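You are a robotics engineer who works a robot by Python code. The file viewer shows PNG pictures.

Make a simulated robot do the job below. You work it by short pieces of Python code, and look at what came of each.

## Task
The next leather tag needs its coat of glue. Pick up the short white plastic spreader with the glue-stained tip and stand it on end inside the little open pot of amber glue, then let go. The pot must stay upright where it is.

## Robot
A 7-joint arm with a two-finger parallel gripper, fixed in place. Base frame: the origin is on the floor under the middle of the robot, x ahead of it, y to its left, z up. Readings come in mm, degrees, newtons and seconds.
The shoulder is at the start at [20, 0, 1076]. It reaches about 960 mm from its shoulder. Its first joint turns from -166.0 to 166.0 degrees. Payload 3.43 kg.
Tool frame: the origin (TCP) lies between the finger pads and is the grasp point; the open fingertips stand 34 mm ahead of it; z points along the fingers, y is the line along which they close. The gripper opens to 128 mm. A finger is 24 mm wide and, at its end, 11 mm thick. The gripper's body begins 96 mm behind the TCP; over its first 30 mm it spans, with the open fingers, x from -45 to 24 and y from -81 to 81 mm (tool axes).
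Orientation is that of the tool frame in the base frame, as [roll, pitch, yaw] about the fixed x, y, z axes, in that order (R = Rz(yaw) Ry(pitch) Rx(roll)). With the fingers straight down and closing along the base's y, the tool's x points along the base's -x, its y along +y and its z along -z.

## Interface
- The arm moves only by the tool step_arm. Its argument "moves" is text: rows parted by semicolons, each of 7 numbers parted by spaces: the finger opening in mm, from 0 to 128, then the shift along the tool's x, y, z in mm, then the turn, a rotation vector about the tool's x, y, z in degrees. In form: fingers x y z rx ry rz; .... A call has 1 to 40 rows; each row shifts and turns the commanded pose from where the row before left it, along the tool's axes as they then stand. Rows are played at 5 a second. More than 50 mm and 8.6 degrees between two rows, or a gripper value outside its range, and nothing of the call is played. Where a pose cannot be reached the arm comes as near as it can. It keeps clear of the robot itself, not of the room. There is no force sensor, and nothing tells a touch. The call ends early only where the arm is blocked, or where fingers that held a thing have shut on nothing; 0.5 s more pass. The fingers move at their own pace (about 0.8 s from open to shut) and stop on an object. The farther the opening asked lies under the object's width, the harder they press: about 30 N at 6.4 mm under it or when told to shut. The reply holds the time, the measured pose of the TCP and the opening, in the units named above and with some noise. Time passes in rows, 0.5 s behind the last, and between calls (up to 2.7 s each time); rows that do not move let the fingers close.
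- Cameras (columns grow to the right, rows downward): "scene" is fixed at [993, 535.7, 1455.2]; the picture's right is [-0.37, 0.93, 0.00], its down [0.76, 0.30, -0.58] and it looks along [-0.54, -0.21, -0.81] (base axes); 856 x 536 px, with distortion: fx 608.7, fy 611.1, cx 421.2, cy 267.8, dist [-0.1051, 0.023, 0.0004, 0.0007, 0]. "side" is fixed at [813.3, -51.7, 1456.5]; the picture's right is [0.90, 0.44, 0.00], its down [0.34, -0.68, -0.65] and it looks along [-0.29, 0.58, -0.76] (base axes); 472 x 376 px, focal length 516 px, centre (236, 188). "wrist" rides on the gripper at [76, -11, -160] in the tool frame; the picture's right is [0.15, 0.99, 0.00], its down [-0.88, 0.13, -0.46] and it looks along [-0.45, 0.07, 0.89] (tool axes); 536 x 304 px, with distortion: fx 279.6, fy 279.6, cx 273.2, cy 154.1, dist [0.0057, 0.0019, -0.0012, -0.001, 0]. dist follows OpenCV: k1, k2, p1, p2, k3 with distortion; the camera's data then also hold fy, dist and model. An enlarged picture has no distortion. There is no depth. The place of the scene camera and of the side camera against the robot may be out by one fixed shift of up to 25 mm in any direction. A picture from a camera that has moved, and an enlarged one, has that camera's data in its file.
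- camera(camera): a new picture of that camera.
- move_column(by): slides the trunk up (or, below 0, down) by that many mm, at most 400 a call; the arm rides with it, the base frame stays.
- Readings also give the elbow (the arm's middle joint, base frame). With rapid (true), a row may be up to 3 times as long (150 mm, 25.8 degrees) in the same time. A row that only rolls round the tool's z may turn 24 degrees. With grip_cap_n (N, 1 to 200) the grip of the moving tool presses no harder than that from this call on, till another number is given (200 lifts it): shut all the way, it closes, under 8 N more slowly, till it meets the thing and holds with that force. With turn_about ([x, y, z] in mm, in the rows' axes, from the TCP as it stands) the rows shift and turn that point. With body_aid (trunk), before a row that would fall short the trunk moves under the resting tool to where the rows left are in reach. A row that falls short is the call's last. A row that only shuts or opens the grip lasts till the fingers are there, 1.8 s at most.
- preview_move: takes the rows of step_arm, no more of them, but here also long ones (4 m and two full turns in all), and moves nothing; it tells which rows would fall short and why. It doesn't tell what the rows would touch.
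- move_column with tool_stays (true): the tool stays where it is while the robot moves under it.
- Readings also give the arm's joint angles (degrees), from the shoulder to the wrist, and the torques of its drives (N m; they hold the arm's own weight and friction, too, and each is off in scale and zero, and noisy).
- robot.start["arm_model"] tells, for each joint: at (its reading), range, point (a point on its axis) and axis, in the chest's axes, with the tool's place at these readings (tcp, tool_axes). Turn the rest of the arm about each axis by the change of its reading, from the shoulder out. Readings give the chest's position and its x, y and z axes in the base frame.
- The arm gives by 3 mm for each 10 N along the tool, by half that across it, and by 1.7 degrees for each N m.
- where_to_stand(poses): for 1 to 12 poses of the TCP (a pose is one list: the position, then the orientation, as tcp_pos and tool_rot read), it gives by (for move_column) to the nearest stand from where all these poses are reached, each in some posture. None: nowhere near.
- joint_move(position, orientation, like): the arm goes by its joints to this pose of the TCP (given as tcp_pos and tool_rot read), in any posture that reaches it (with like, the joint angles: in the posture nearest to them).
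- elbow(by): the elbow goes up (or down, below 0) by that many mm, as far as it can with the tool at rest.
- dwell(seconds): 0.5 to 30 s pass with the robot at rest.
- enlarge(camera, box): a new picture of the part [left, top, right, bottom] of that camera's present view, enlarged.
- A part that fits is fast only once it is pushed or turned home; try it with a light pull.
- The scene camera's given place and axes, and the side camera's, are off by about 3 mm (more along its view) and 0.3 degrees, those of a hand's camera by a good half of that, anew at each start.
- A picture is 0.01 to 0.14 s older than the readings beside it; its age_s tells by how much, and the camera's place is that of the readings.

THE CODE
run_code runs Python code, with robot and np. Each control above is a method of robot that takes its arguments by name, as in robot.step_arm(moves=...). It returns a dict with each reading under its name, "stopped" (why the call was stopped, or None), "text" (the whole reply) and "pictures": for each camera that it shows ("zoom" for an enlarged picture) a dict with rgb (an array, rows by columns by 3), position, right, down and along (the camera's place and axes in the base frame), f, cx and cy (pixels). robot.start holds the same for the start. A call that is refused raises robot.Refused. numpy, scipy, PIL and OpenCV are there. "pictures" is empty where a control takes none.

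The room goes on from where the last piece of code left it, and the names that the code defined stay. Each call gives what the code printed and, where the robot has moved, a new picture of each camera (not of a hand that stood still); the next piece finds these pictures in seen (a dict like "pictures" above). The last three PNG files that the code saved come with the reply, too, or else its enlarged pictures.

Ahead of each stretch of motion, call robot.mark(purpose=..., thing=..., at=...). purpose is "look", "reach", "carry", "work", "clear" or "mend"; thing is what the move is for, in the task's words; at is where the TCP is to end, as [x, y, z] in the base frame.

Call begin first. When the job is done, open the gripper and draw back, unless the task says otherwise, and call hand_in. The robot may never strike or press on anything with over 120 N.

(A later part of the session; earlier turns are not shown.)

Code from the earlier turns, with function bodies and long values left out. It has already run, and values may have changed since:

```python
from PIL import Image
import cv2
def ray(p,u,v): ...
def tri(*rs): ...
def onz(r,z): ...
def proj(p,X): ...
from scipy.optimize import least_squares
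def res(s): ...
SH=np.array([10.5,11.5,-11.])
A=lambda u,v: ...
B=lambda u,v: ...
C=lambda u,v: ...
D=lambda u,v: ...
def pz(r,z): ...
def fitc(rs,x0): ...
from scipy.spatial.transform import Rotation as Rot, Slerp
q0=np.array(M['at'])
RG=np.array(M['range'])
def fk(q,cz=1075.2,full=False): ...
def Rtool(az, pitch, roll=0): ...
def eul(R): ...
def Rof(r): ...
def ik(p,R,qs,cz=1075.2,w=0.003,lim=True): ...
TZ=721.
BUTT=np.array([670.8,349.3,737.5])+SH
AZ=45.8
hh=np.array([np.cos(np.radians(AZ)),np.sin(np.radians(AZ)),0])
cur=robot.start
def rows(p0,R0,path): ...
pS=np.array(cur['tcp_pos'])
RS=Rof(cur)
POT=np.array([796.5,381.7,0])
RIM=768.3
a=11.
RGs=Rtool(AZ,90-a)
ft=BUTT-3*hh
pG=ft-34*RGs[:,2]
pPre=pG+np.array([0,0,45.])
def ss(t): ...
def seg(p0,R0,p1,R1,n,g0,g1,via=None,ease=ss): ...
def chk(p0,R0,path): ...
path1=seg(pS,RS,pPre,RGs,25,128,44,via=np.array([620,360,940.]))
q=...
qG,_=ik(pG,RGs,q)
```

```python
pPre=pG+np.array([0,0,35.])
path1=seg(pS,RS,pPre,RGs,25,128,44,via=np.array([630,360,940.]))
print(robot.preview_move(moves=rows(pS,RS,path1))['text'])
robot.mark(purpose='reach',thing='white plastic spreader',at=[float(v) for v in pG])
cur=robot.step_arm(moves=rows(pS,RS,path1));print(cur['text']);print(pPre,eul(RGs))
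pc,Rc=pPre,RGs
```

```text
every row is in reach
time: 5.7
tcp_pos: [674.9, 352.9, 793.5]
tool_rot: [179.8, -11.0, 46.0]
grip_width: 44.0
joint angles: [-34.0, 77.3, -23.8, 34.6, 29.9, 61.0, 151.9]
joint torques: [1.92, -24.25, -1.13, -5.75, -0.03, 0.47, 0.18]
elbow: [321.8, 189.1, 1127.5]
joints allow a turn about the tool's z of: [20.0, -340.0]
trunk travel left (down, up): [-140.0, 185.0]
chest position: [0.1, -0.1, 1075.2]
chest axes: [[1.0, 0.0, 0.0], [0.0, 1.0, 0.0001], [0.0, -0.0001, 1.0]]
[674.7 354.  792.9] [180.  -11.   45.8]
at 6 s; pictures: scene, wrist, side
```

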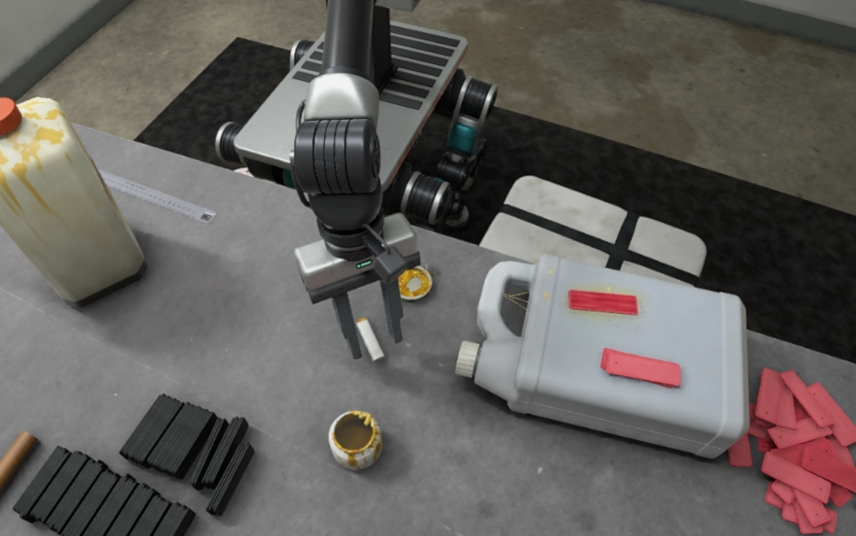

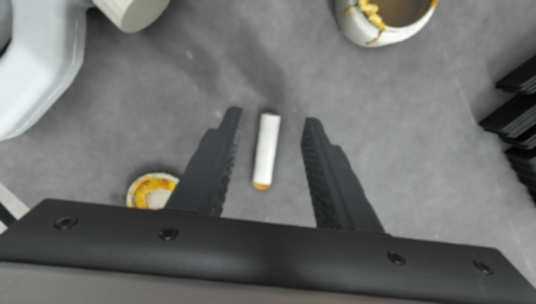

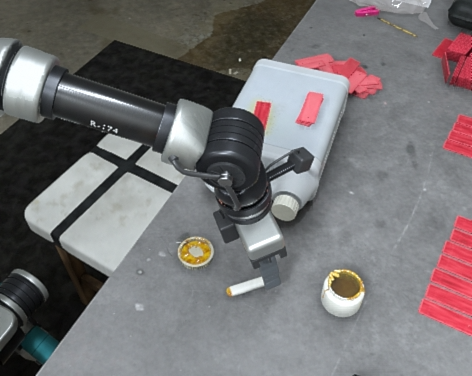

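```python
g1=robot.enlarge(camera='scene',box=[325,305,425,370])['pictures']['zoom']
g2=robot.enlarge(camera='side',box=[220,245,296,305])['pictures']['zoom']
g3=robot.enlarge(camera='wrist',box=[200,95,350,200])['pictures']['zoom']
g4=robot.enlarge(camera='side',box=[170,130,330,295])['pictures']['zoom']
g5=robot.enlarge(camera='scene',box=[280,180,440,370])['pictures']['zoom']
def up(p,k=2): return np.array(Image.fromarray(p['rgb']).resize((p['rgb'].shape[1]*k,p['rgb'].shape[0]*k),Image.LANCZOS))
def draw(p,pts,sh=np.zeros(3),k=2,col=(255,0,0),im=None):
    im=up(p,k) if im is None else im
    for u,v in proj(p,np.array(pts)-sh)*k: cv2.circle(im,(int(round(u)),int(round(v))),3,col,-1)
    return im
pm=np.array(cur['tcp_pos']);Rm=Rof(cur)
tips=[pm+Rm@np.array([x,y,34]) for x in(-12,12) for y in(-22,22)]
nn=np.array([-hh[1],hh[0],0])
sp=[BUTT+8*nn,BUTT-8*nn,BUTT-69*hh]
Image.fromarray(np.vstack([draw(g1,tips+sp,SH)[:,300:1372],draw(g3,tips+sp)])).save('a.png')
Image.fromarray(draw(g2,tips+sp,SH)).save('b.png')
body=[pm+Rm@np.array([x,y,z]) for x in(-45,) for y in(-20,20) for z in(-96,-126,-156)]
Image.fromarray(draw(g4,body,SH,k=3)).save('c.png')
```

```text
at 6 s; pictures: a.png, b.png, c.png
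```

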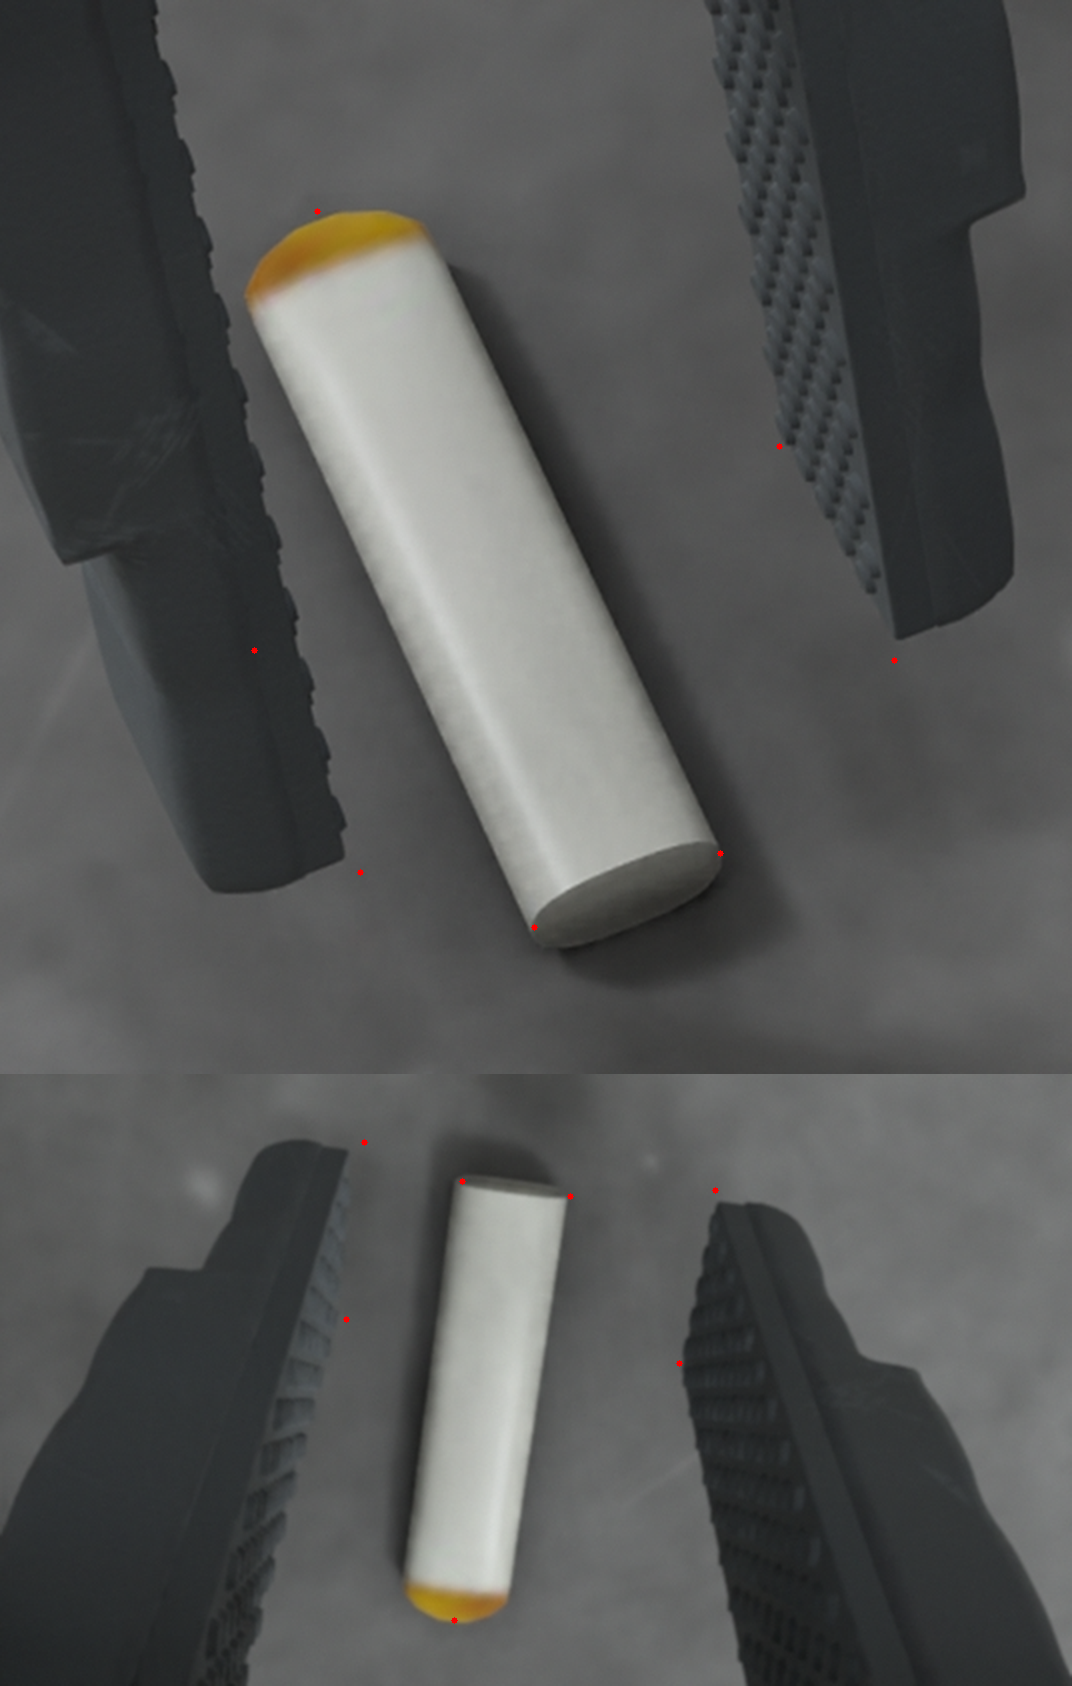

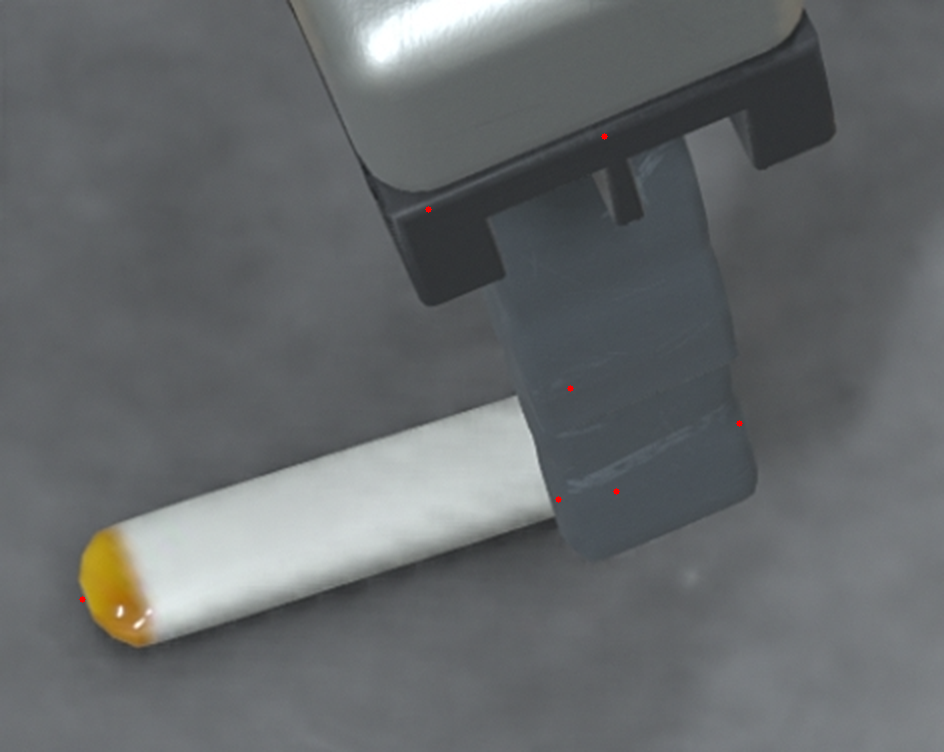

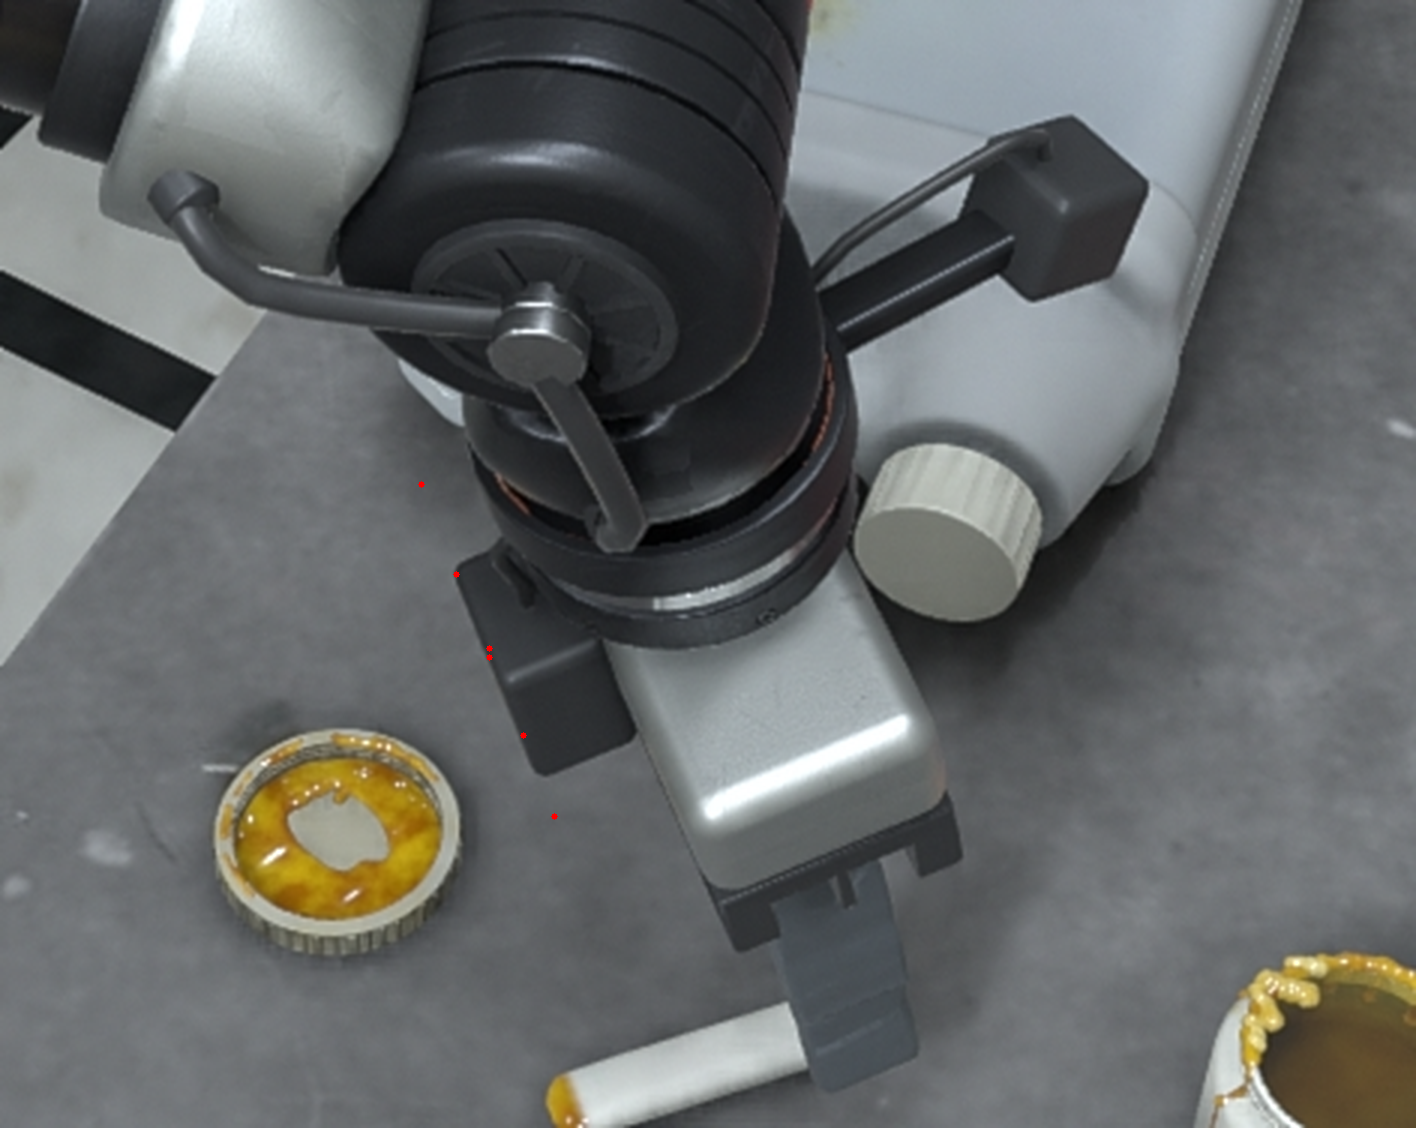

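```python
pG2=pG-1.0*hh+np.array([0,0.5,-0.5])
pth=seg(pc,Rc,pG2,RGs,6,44,32)+[(32,pG2,RGs),(0,pG2,RGs)]
print(robot.preview_move(moves=rows(pc,Rc,pth))['text'])
robot.mark(purpose='reach',thing='white plastic spreader',at=[float(v) for v in pG2])
cur=robot.step_arm(moves=rows(pc,Rc,pth),grip_cap_n=15);print(cur['text']);print(pG2)
pc,Rc=pG2,RGs
g1=robot.enlarge(camera='scene',box=[325,310,425,375])['pictures']['zoom']
g2=robot.enlarge(camera='side',box=[220,245,296,305])['pictures']['zoom']
g3=robot.enlarge(camera='wrist',box=[200,100,350,230])['pictures']['zoom']
Image.fromarray(g1['rgb']).save('a.png');Image.fromarray(up(g2)).save('b.png');Image.fromarray(up(g3)).save('c.png')
```

```text
every row is in reach
time: 8.4
tcp_pos: [673.2, 352.3, 758.8]
tool_rot: [179.8, -10.8, 45.9]
grip_width: 15.0
joint angles: [-33.5, 81.1, -23.4, 32.4, 30.1, 59.3, 152.1]
joint torques: [1.66, -24.98, -1.1, -5.76, -0.02, 0.38, 0.15]
elbow: [326.8, 187.7, 1095.9]
joints allow a turn about the tool's z of: [20.0, -340.0]
trunk travel left (down, up): [-140.0, 185.0]
chest position: [0.1, -0.1, 1075.2]
chest axes: [[1.0, 0.0, 0.0], [0.0, 1.0, 0.0], [0.0, 0.0, 1.0]]
[674.  353.8 757.4]
at 8 s; pictures: scene, wrist, side, a.png, b.png, c.png
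```

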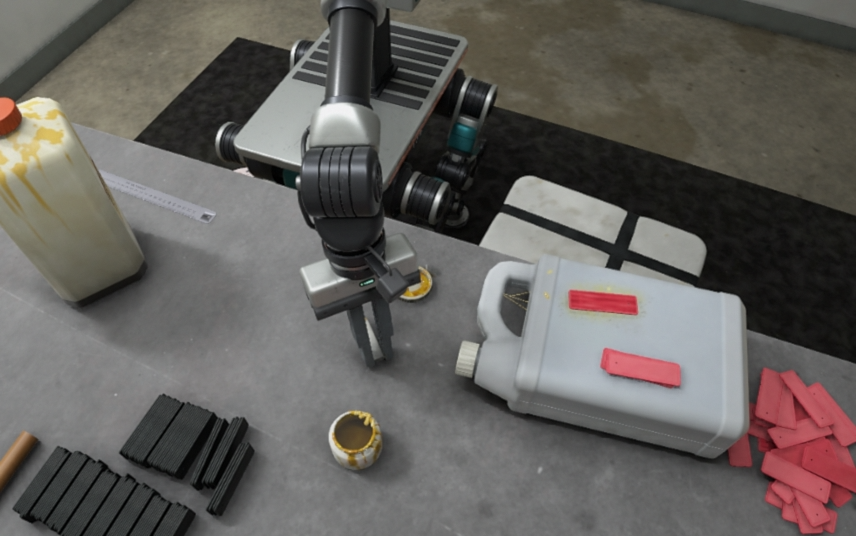

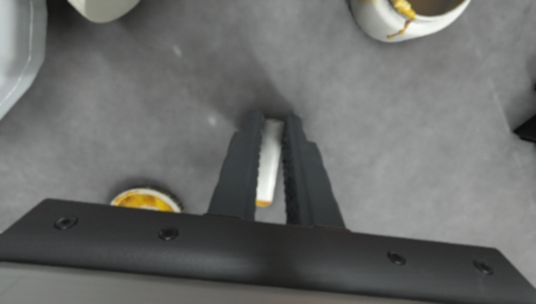

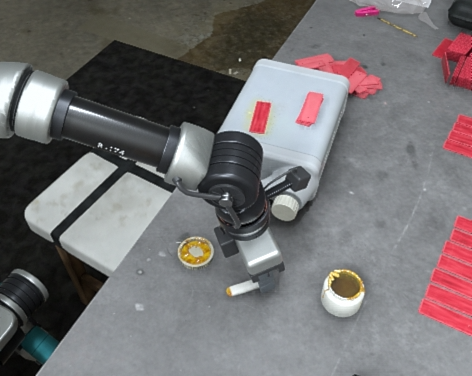

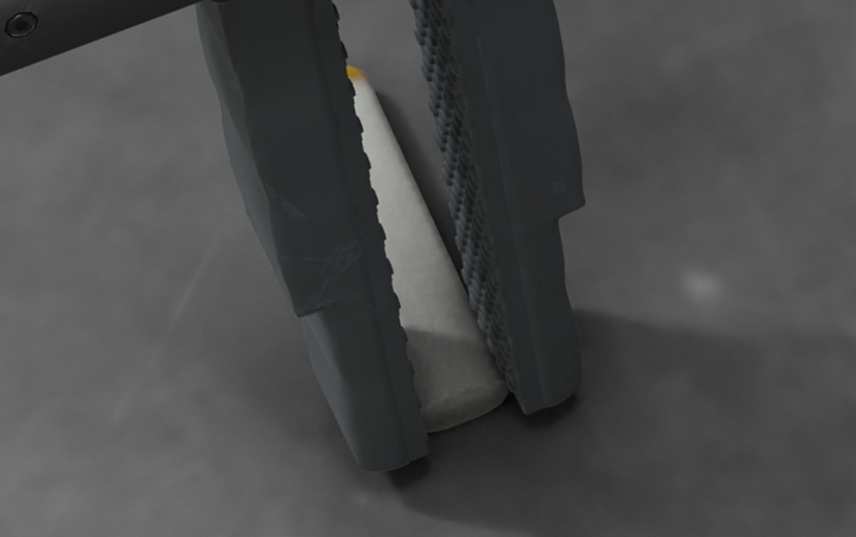

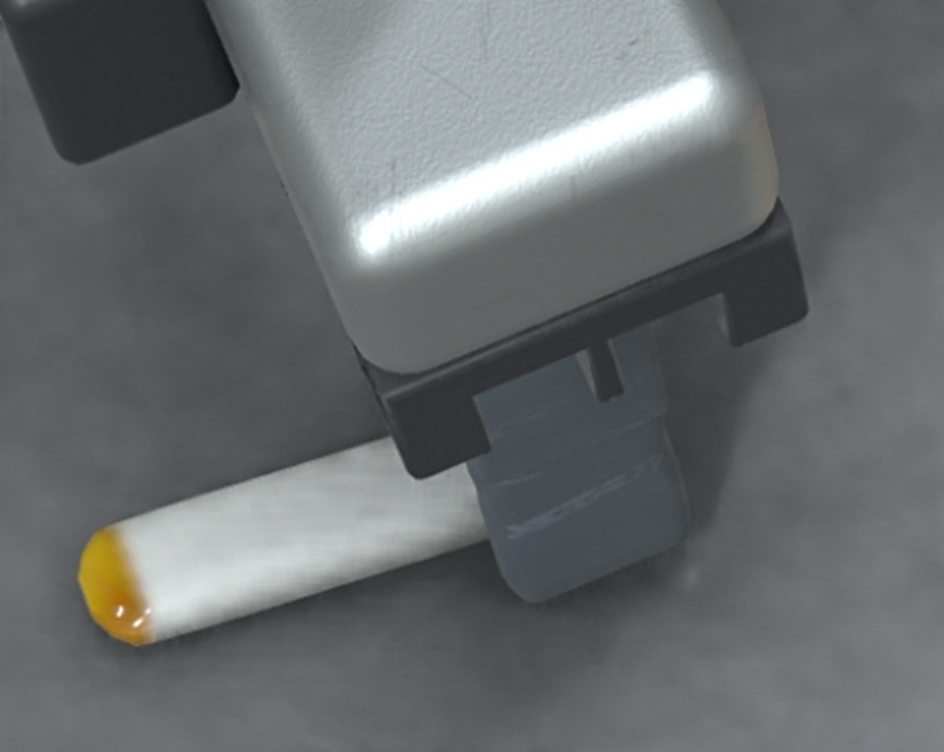

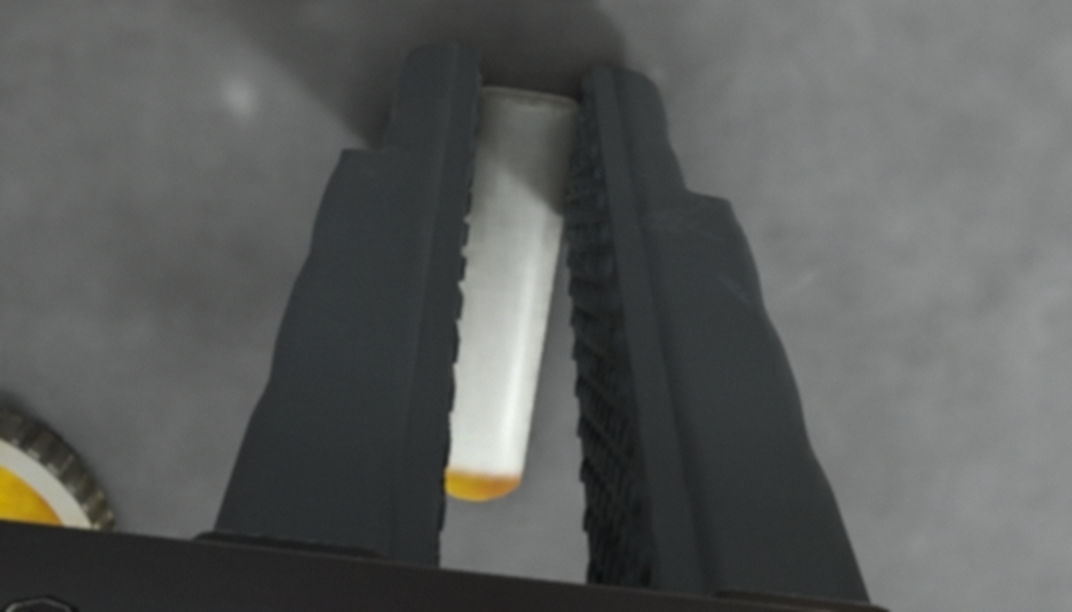

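```python
gW0=g3
pm=np.array(cur['tcp_pos']);Rm=Rof(cur);qm=np.array(cur['joint angles'])
bT=Rm.T@(BUTT-pm);tT=Rm.T@(BUTT-68.5*hh-pm);print(bT,tT)
azp=17;RP=Rtool(azp,7);h=np.array([np.cos(np.radians(azp)),np.sin(np.radians(azp)),0])
tipA=POT+[0,0,785]+0*h
pA=tipA-RP@tT;print(pA)
qL,_=ik(pc+[0,0,50],Rc,qm);qA,e=ik(pA,RP,np.array([-28,80,0,55,25,-40,158.]));print(qL,qA)
N=24;path2=[]
P0,P1,P2,P3=pc,pc+[0,0,110],pA+[-35,-10,45],pA
sl=Slerp([0,1],Rot.from_matrix([Rc,RP]))
for mode in ('slerp','joint'):
    path2=[]
    for i in range(1,N+1):
        s=ss(i/N);p=(1-s)**3*P0+3*s*(1-s)**2*P1+3*s*s*(1-s)*P2+s**3*P3
        r=ss(np.clip((i-3)/(N-4),0,1))
        R=sl(r).as_matrix() if mode=='slerp' else fk(qL+(qA-qL)*r)[1]
        path2.append((0,p,R))
    q=qm.copy();print(mode,chk(pc,Rc,path2))
    for g,p,R in path2:
        q,e=ik(p,R,q);print(p,p+R@tT,q,round(e,1))
    print(robot.preview_move(moves=rows(pc,Rc,path2+[(0,pA-[0,0,60],RP)]))['text'])
    globals()['path_'+mode]=path2
```

```text
[ 5.5 -0.2 33.9] [-61.8  -0.3  21.1]
[783.8 377.5 848.9]
[-34.2  75.7 -23.8  35.4  29.7  62.  152. ] [-28.5  76.    2.9  64.8  17.5 -45.6 166.1]
slerp [np.float64(12.480610244998209), np.float64(5.742085389008386)]
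[674.  353.8 759. ] [634.3 313.4 726.5] [-33.6  80.8 -23.3  32.8  30.2  59.2 152.1] 0.0
[674.1 353.8 763.8] [634.4 313.4 731.3] [-33.7  80.3 -23.4  33.1  30.2  59.5 152.1] 0.0
[674.4 353.9 771.1] [634.7 313.4 738.6] [-33.7  79.6 -23.4  33.4  30.1  59.9 152.1] 0.0
[675.2 354.  780.4] [635.6 313.9 747.4] [-34.   78.  -23.4  35.2  30.2  59.3 151.8] 0.0
[676.6 354.3 791.2] [637.5 315.  756.8] [-34.7  75.4 -23.3  39.3  30.6  56.7 151. ] 0.0
[679.  354.7 802.9] [640.6 316.7 766.2] [-35.6  72.2 -23.1  44.5  31.2  52.6 150. ] 0.0
[682.5 355.4 814.7] [645.1 319.2 775.3] [-36.3  69.  -22.7  50.   32.2  47.6 148.9] 0.0
[687.1 356.2 826.3] [651.2 322.3 783.5] [-36.9  66.  -22.1  55.3  33.5  41.8 147.7] 0.0
[692.8 357.3 837.1] [659.  326.1 790.8] [-37.2  63.2 -21.   60.2  35.1  35.3 146.2] 0.0
[699.6 358.7 846.7] [668.4 330.4 796.8] [-37.   60.9 -19.2  64.7  37.   28.2 144.3] 0.0
[707.4 360.2 854.8] [679.2 335.3 801.4] [-36.   59.  -16.2  68.5  39.   20.3 141.8] 0.0
[715.8 361.9 861.3] [691.3 340.4 804.6] [-33.5  57.7 -11.   71.7  40.5  11.6 138.7] 0.0
[724.6 363.7 865.9] [704.1 345.9 806.5] [-29.1  57.2  -2.9  74.1  39.4   2.  136.3] 0.0
[733.5 365.6 868.7] [717.4 351.3 807. ] [-24.   58.    6.   75.7  34.4  -7.7 137. ] 0.0
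[742.2 367.4 869.8] [730.8 356.7 806.4] [-20.5  59.9  12.2  76.4  28.4 -16.3 139.9] 0.0
[750.5 369.3 869.3] [743.6 361.7 804.8] [-18.7  62.4  15.8  76.3  23.3 -23.7 143.2] 0.0
[758.1 371.  867.5] [755.7 366.4 802.4] [-17.9  65.1  17.7  75.4  19.4 -30.2 146.2] 0.0
[764.9 372.6 864.7] [766.6 370.6 799.5] [-17.9  67.9  18.7  73.9  16.7 -35.7 148.7] 0.0
[770.7 374.  861.3] [776.  374.2 796.3] [-18.1  70.6  19.1  71.9  14.7 -40.2 150.6] 0.0
[775.4 375.2 857.7] [783.8 377.1 793. ] [-18.6  73.1  19.3  69.7  13.3 -43.7 152.1] 0.0
[779.  376.2 854.3] [789.8 379.3 790. ] [-19.   75.3  19.4  67.6  12.4 -46.2 153.2] 0.0
[781.7 376.9 851.5] [793.9 380.8 787.5] [-19.3  76.8  19.4  66.   11.9 -47.6 153.8] 0.0
[783.2 377.4 849.6] [796.  381.5 785.7] [-19.5  77.6  19.4  65.   11.7 -48.  154. ] 0.0
[783.8 377.5 848.9] [796.5 381.7 785. ] [-19.5  77.7  19.3  64.8  11.7 -47.9 154. ] 0.0
every row is in reach
joint [np.float64(12.480610244998209), np.float64(5.714999193703435)]
[674.  353.8 759. ] [634.3 313.4 726.5] [-33.6  80.8 -23.3  32.8  30.2  59.2 152.1] 0.0
[674.1 353.8 763.8] [634.4 313.4 731.3] [-33.7  80.3 -23.4  33.1  30.2  59.5 152.1] 0.0
[674.4 353.9 771.1] [634.7 313.4 738.6] [-33.7  79.6 -23.4  33.4  30.1  59.9 152.1] 0.0
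[675.2 354.  780.4] [635.6 313.9 747.4] [-34.1  78.  -23.5  35.2  30.2  59.3 151.9] 0.0
[676.6 354.3 791.2] [637.4 315.  756.8] [-34.9  75.4 -23.4  39.4  30.5  56.6 151.3] 0.0
[679.  354.7 802.9] [640.5 316.8 766.3] [-35.8  72.2 -23.4  44.6  31.1  52.5 150.6] 0.0
[682.5 355.4 814.7] [644.9 319.2 775.4] [-36.8  69.  -23.3  50.   31.9  47.5 149.9] 0.0
[687.1 356.2 826.3] [651.  322.3 783.7] [-37.7  66.1 -23.   55.3  33.   41.6 149.2] 0.0
[692.8 357.3 837.1] [658.7 326.  791. ] [-38.4  63.4 -22.5  60.2  34.4  35.2 148.4] 0.0
[699.6 358.7 846.7] [668.1 330.3 797.1] [-38.8  61.3 -21.4  64.6  36.1  28.1 147.4] 0.0
[707.4 360.2 854.8] [678.9 334.9 801.8] [-38.5  59.5 -19.4  68.3  37.8  20.4 145.9] 0.0
[715.8 361.9 861.3] [691.  339.9 805. ] [-37.1  58.3 -15.7  71.4  39.2  12.1 144. ] 0.0
[724.6 363.7 865.9] [703.9 345.2 806.8] [-34.1  57.6  -9.7  73.7  38.9   3.  142.3] 0.0
[733.5 365.6 868.7] [717.2 350.4 807.3] [-30.1  58.   -2.4  75.3  35.5  -6.4 142.7] 0.0
[742.2 367.4 869.8] [730.6 355.7 806.6] [-26.9  59.4   3.3  76.   30.5 -15.  145.3] 0.0
[750.5 369.3 869.3] [743.5 360.7 804.9] [-25.   61.5   6.8  75.9  25.9 -22.4 148.6] 0.0
[758.1 371.  867.5] [755.6 365.5 802.5] [-24.   64.    8.8  75.   22.3 -28.9 151.7] 0.0
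[764.9 372.6 864.7] [766.5 369.8 799.5] [-23.7  66.7   9.9  73.5  19.7 -34.5 154.3] 0.0
[770.7 374.  861.3] [776.  373.6 796.3] [-23.6  69.4  10.4  71.6  17.7 -39.  156.5] 0.0
[775.4 375.2 857.7] [783.8 376.7 793. ] [-23.7  71.9  10.7  69.5  16.4 -42.6 158.1] 0.0
[779.  376.2 854.3] [789.8 379.1 790. ] [-23.9  74.   10.8  67.5  15.5 -45.1 159.3] 0.0
[781.7 376.9 851.5] [793.9 380.8 787.5] [-24.   75.6  10.9  65.9  15.  -46.5 160. ] 0.0
[783.2 377.4 849.6] [796.  381.5 785.7] [-24.1  76.3  10.9  65.   14.8 -46.9 160.3] 0.0
[783.8 377.5 848.9] [796.5 381.7 785. ] [-24.1  76.5  10.9  64.8  14.8 -46.8 160.3] 0.0
every row is in reach
at 8 s; pictures: scene, wrist, side
```

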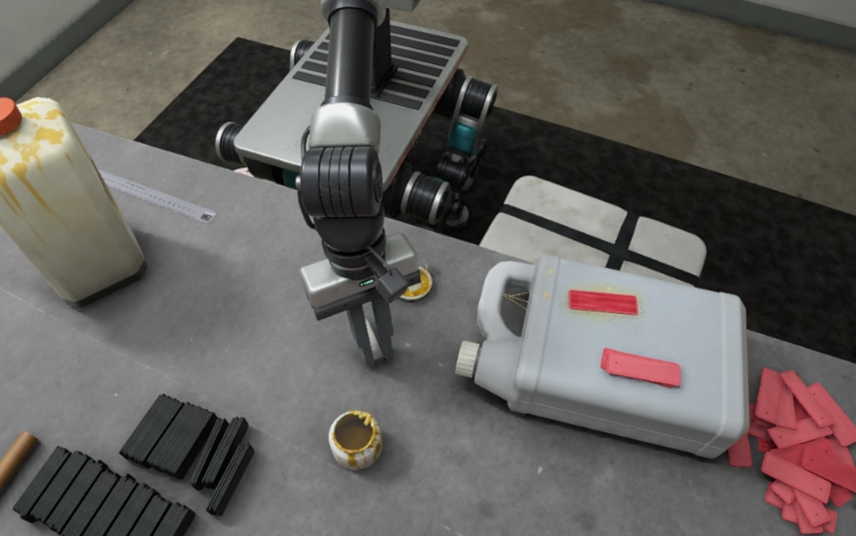

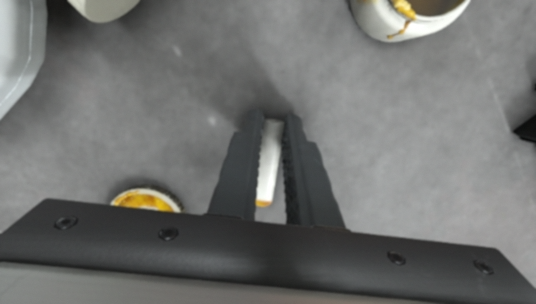

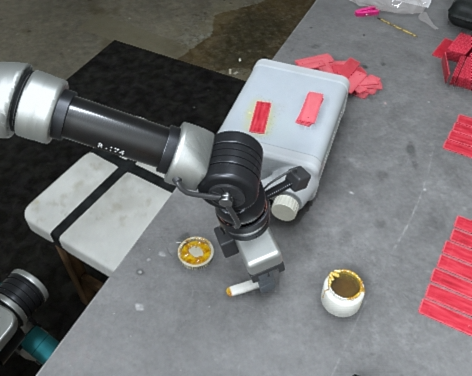

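```python
robot.mark(purpose='carry',thing='white plastic spreader, into the glue pot',at=[float(v) for v in pA-[0,0,57]])
cur=robot.step_arm(moves=rows(pc,Rc,path_joint));print(cur['text'],cur['stopped']);print(pA,eul(RP))
pc,Rc=pA,RP
pm=np.array(cur['tcp_pos']);Rm=Rof(cur)
g1=robot.enlarge(camera='scene',box=[300,350,420,480])['pictures']['zoom']
g2=robot.enlarge(camera='side',box=[305,225,405,325])['pictures']['zoom']
g3=robot.enlarge(camera='wrist',box=[200,100,350,230])['pictures']['zoom']
pts=[pm+Rm@tT,pm+Rm@bT,POT+[0,0,RIM]]
Image.fromarray(draw(g1,pts,SH)).save('a.png');Image.fromarray(draw(g2,pts,SH,k=3)).save('b.png');Image.fromarray(draw(g3,pts)).save('c.png')
```

```text
time: 13.5
tcp_pos: [783.3, 378.3, 850.3]
tool_rot: [-179.9, -83.0, 17.0]
grip_width: 15.0
joint angles: [-19.7, 77.5, 18.8, 64.9, 11.7, -47.7, 154.5]
joint torques: [1.84, -23.6, 3.21, -5.55, -0.7, -0.71, 0.16]
elbow: [353.1, 131.8, 1120.7]
joints allow a turn about the tool's z of: [80.0, -360.0]
trunk travel left (down, up): [-140.0, 185.0]
chest position: [0.1, -0.1, 1075.2]
chest axes: [[1.0, 0.0, 0.0], [0.0, 1.0, 0.0], [0.0, 0.0, 1.0]] None
[783.8 377.5 848.9] [180. -83.  17.]
at 14 s; pictures: scene, wrist, side, a.png, b.png, c.png
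```

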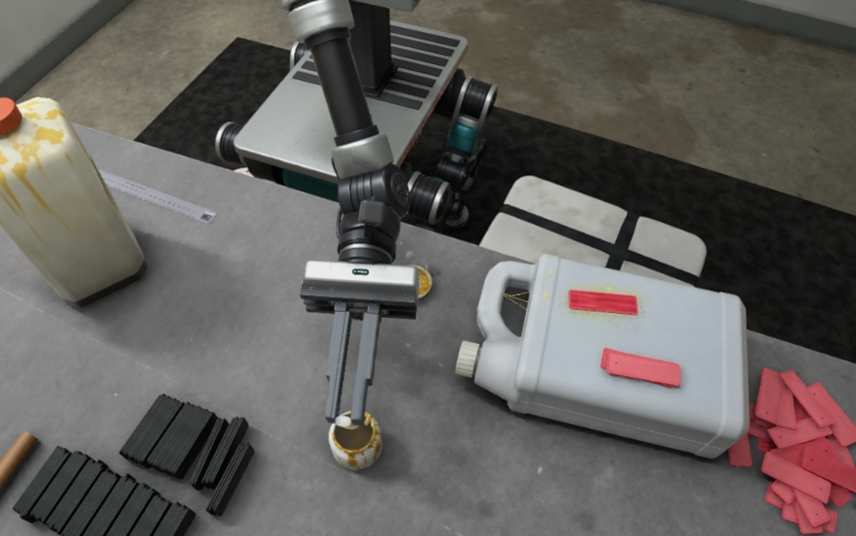

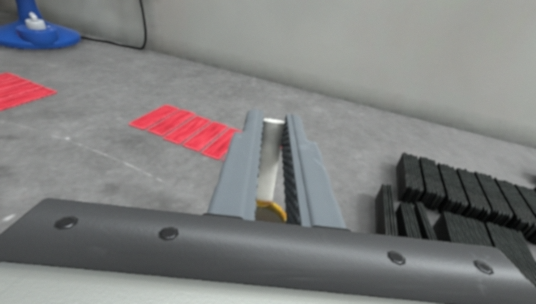

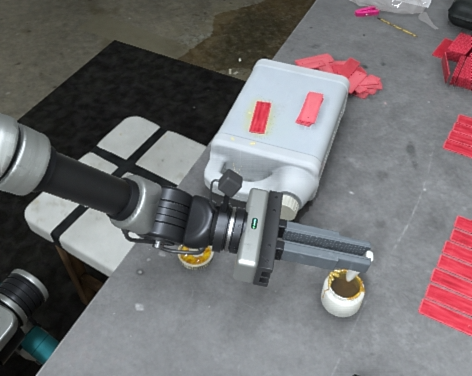

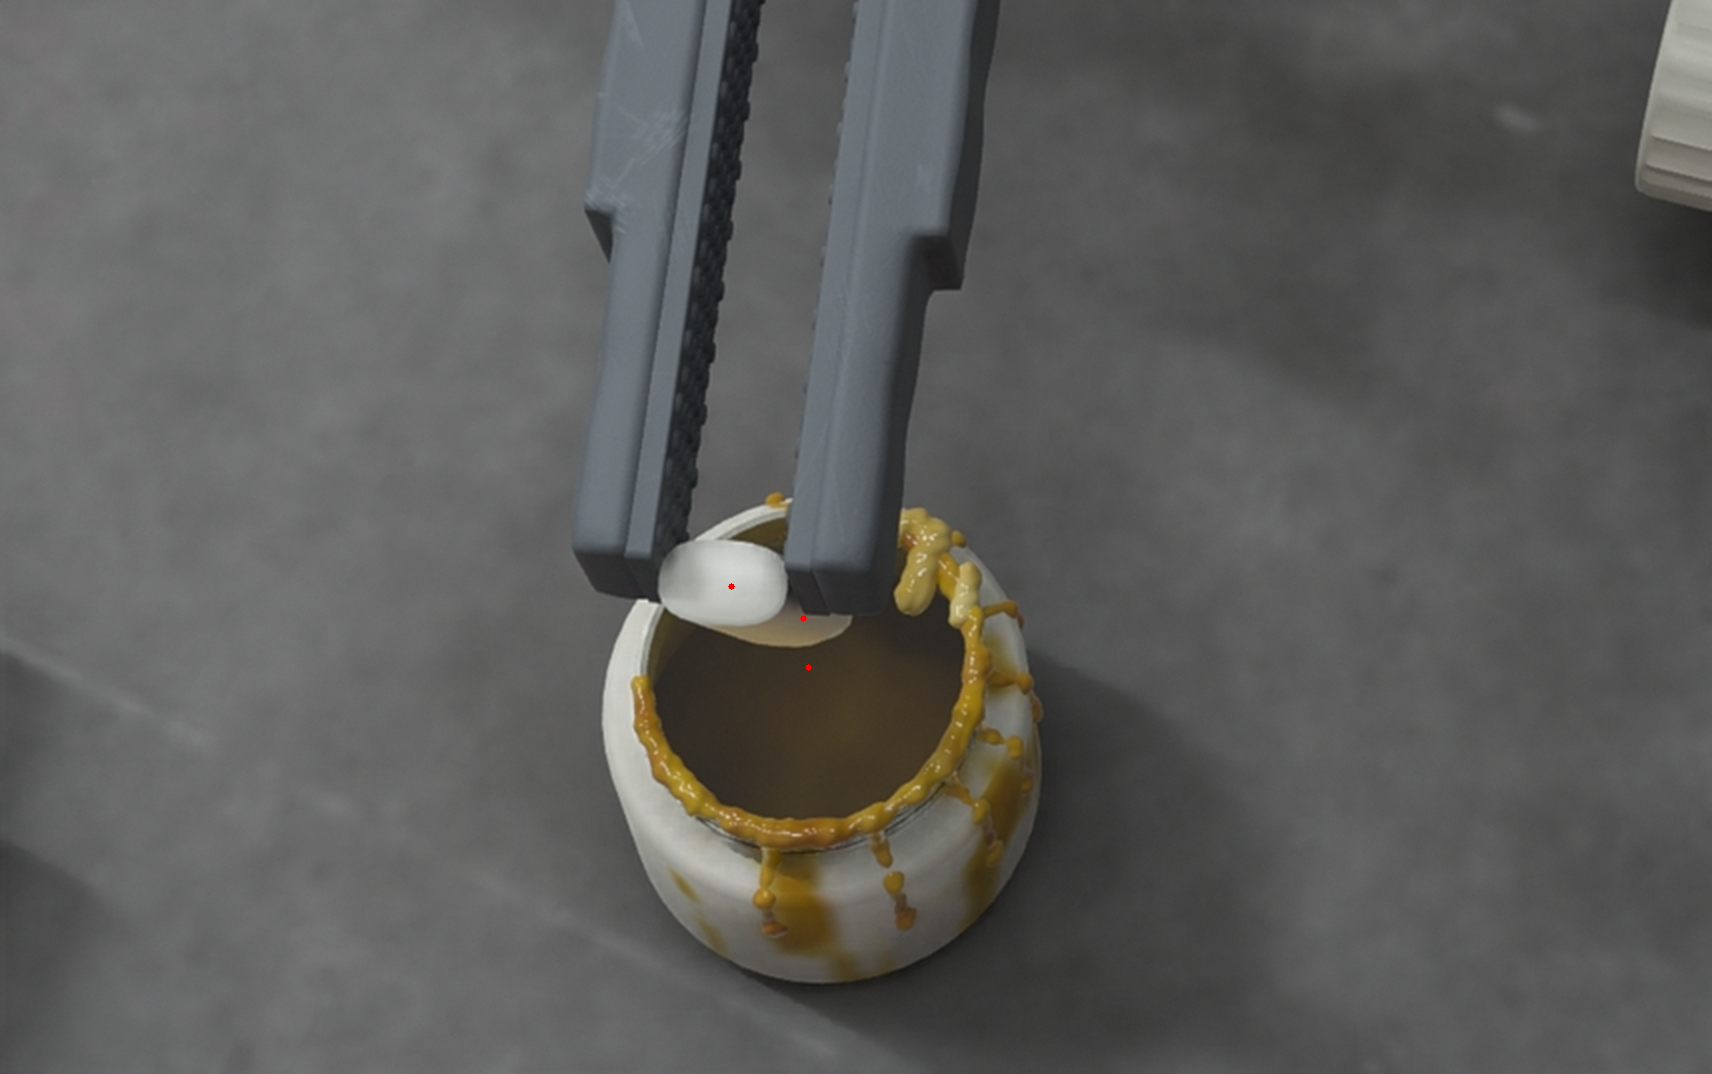

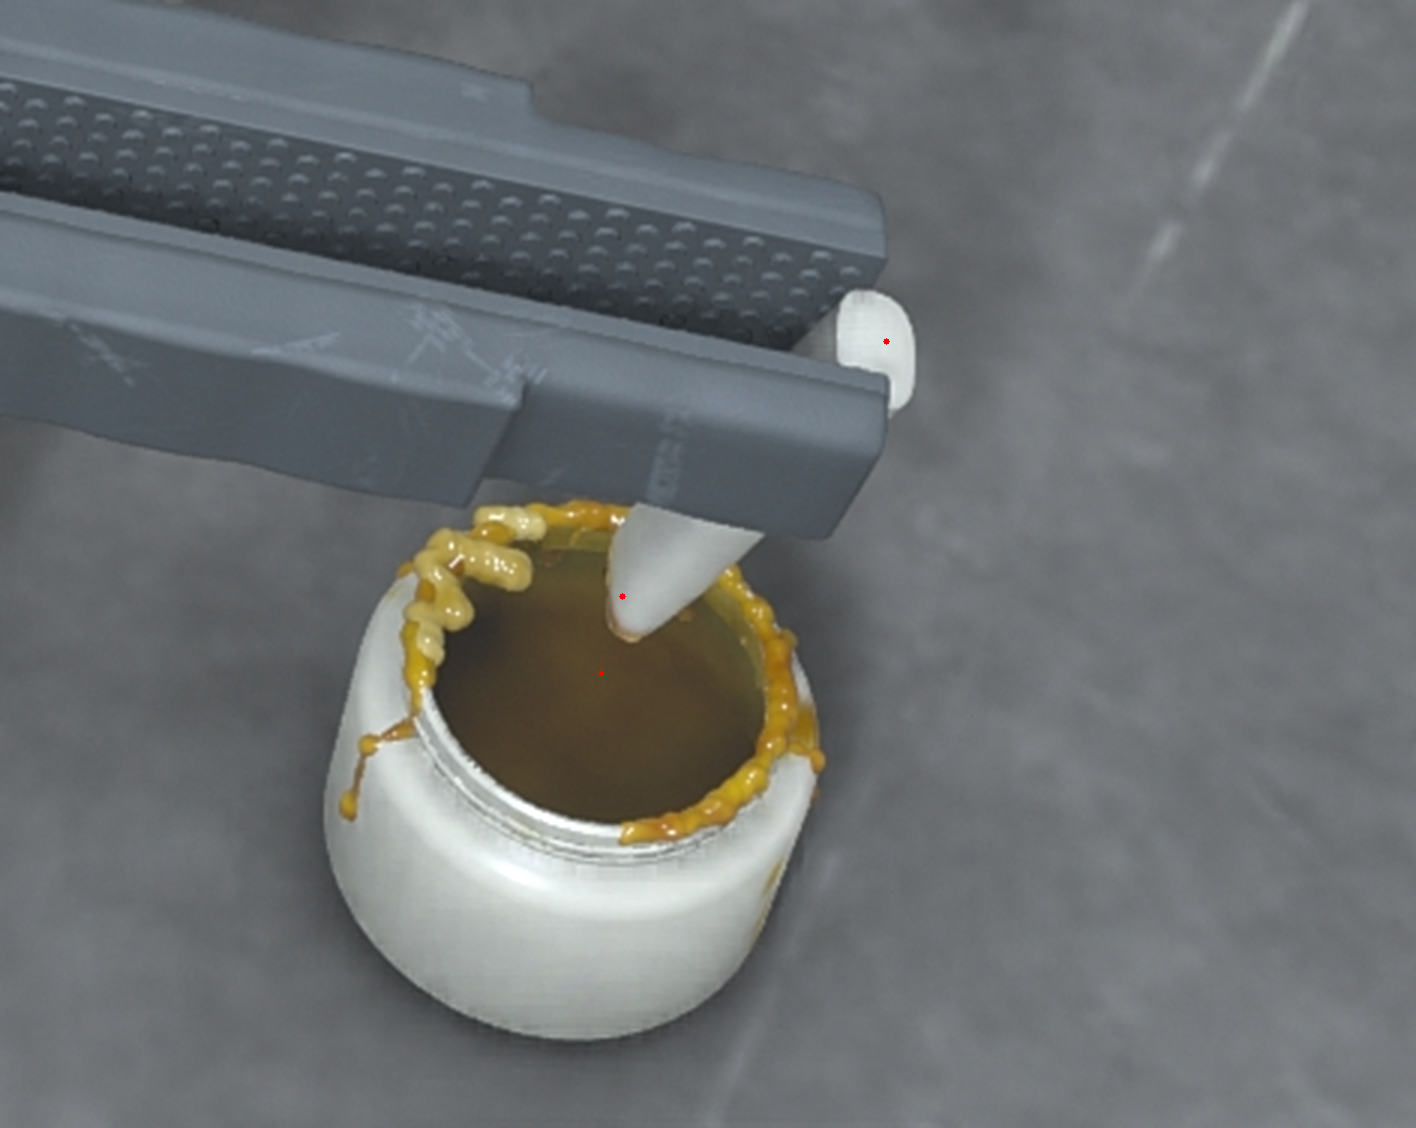

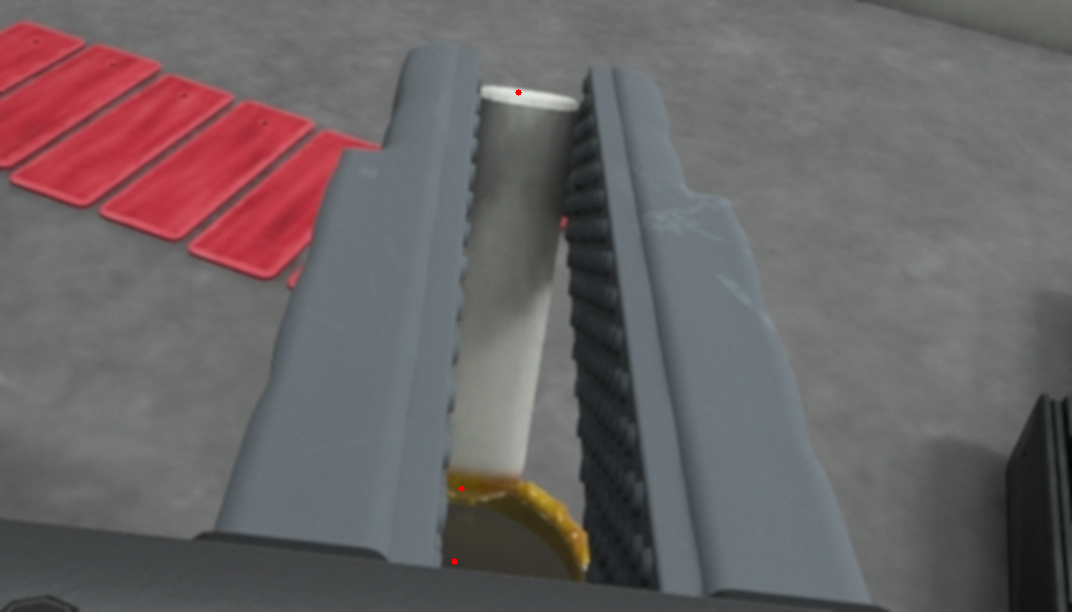

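```python
gW1=g3
pB=pA+np.array([0,0,-54.5])+1.0*h
pth=seg(pc,Rc,pB,RP,10,0,0)
cur=robot.step_arm(moves=rows(pc,Rc,pth));print(cur['text'],cur['stopped']);print(pB,eul(RP))
pc=pB
def look():
    global g1,g2,g3,pm,Rm
    pm=np.array(cur['tcp_pos']);Rm=Rof(cur)
    g1=robot.enlarge(camera='scene',box=[305,385,405,485])['pictures']['zoom']
    g2=robot.enlarge(camera='side',box=[305,245,395,325])['pictures']['zoom']
    g3=robot.enlarge(camera='wrist',box=[200,100,350,230])['pictures']['zoom']
    pts=[pm+Rm@tT,pm+Rm@bT,POT+[0,0,RIM]];print(pts)
    Image.fromarray(draw(g1,pts,SH)).save('a.png');Image.fromarray(draw(g2,pts,SH,k=3)).save('b.png');Image.fromarray(draw(g3,pts)).save('c.png')
look()
```

```text
time: 16.0
tcp_pos: [785.0, 376.7, 795.1]
tool_rot: [179.7, -83.1, 17.4]
grip_width: 15.0
joint angles: [-20.4, 85.7, 18.9, 57.3, 9.0, -48.0, 155.7]
joint torques: [2.02, -23.7, 3.26, -5.03, -0.67, -0.63, 0.19]
elbow: [351.8, 137.9, 1068.4]
joints allow a turn about the tool's z of: [70.0, -360.0]
trunk travel left (down, up): [-140.0, 185.0]
chest position: [0.1, -0.1, 1075.2]
chest axes: [[1.0, 0.0, 0.0], [0.0, 1.0, 0.0], [0.0, 0.0, 1.0]] None
[784.7 377.8 794.4] [180. -83.  17.]
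[array([797.8, 380.9, 731.2]), array([817.8, 387. , 796.5]), array([796.5, 381.7, 768.3])]
at 16 s; pictures: scene, wrist, side, a.png, b.png, c.png
```

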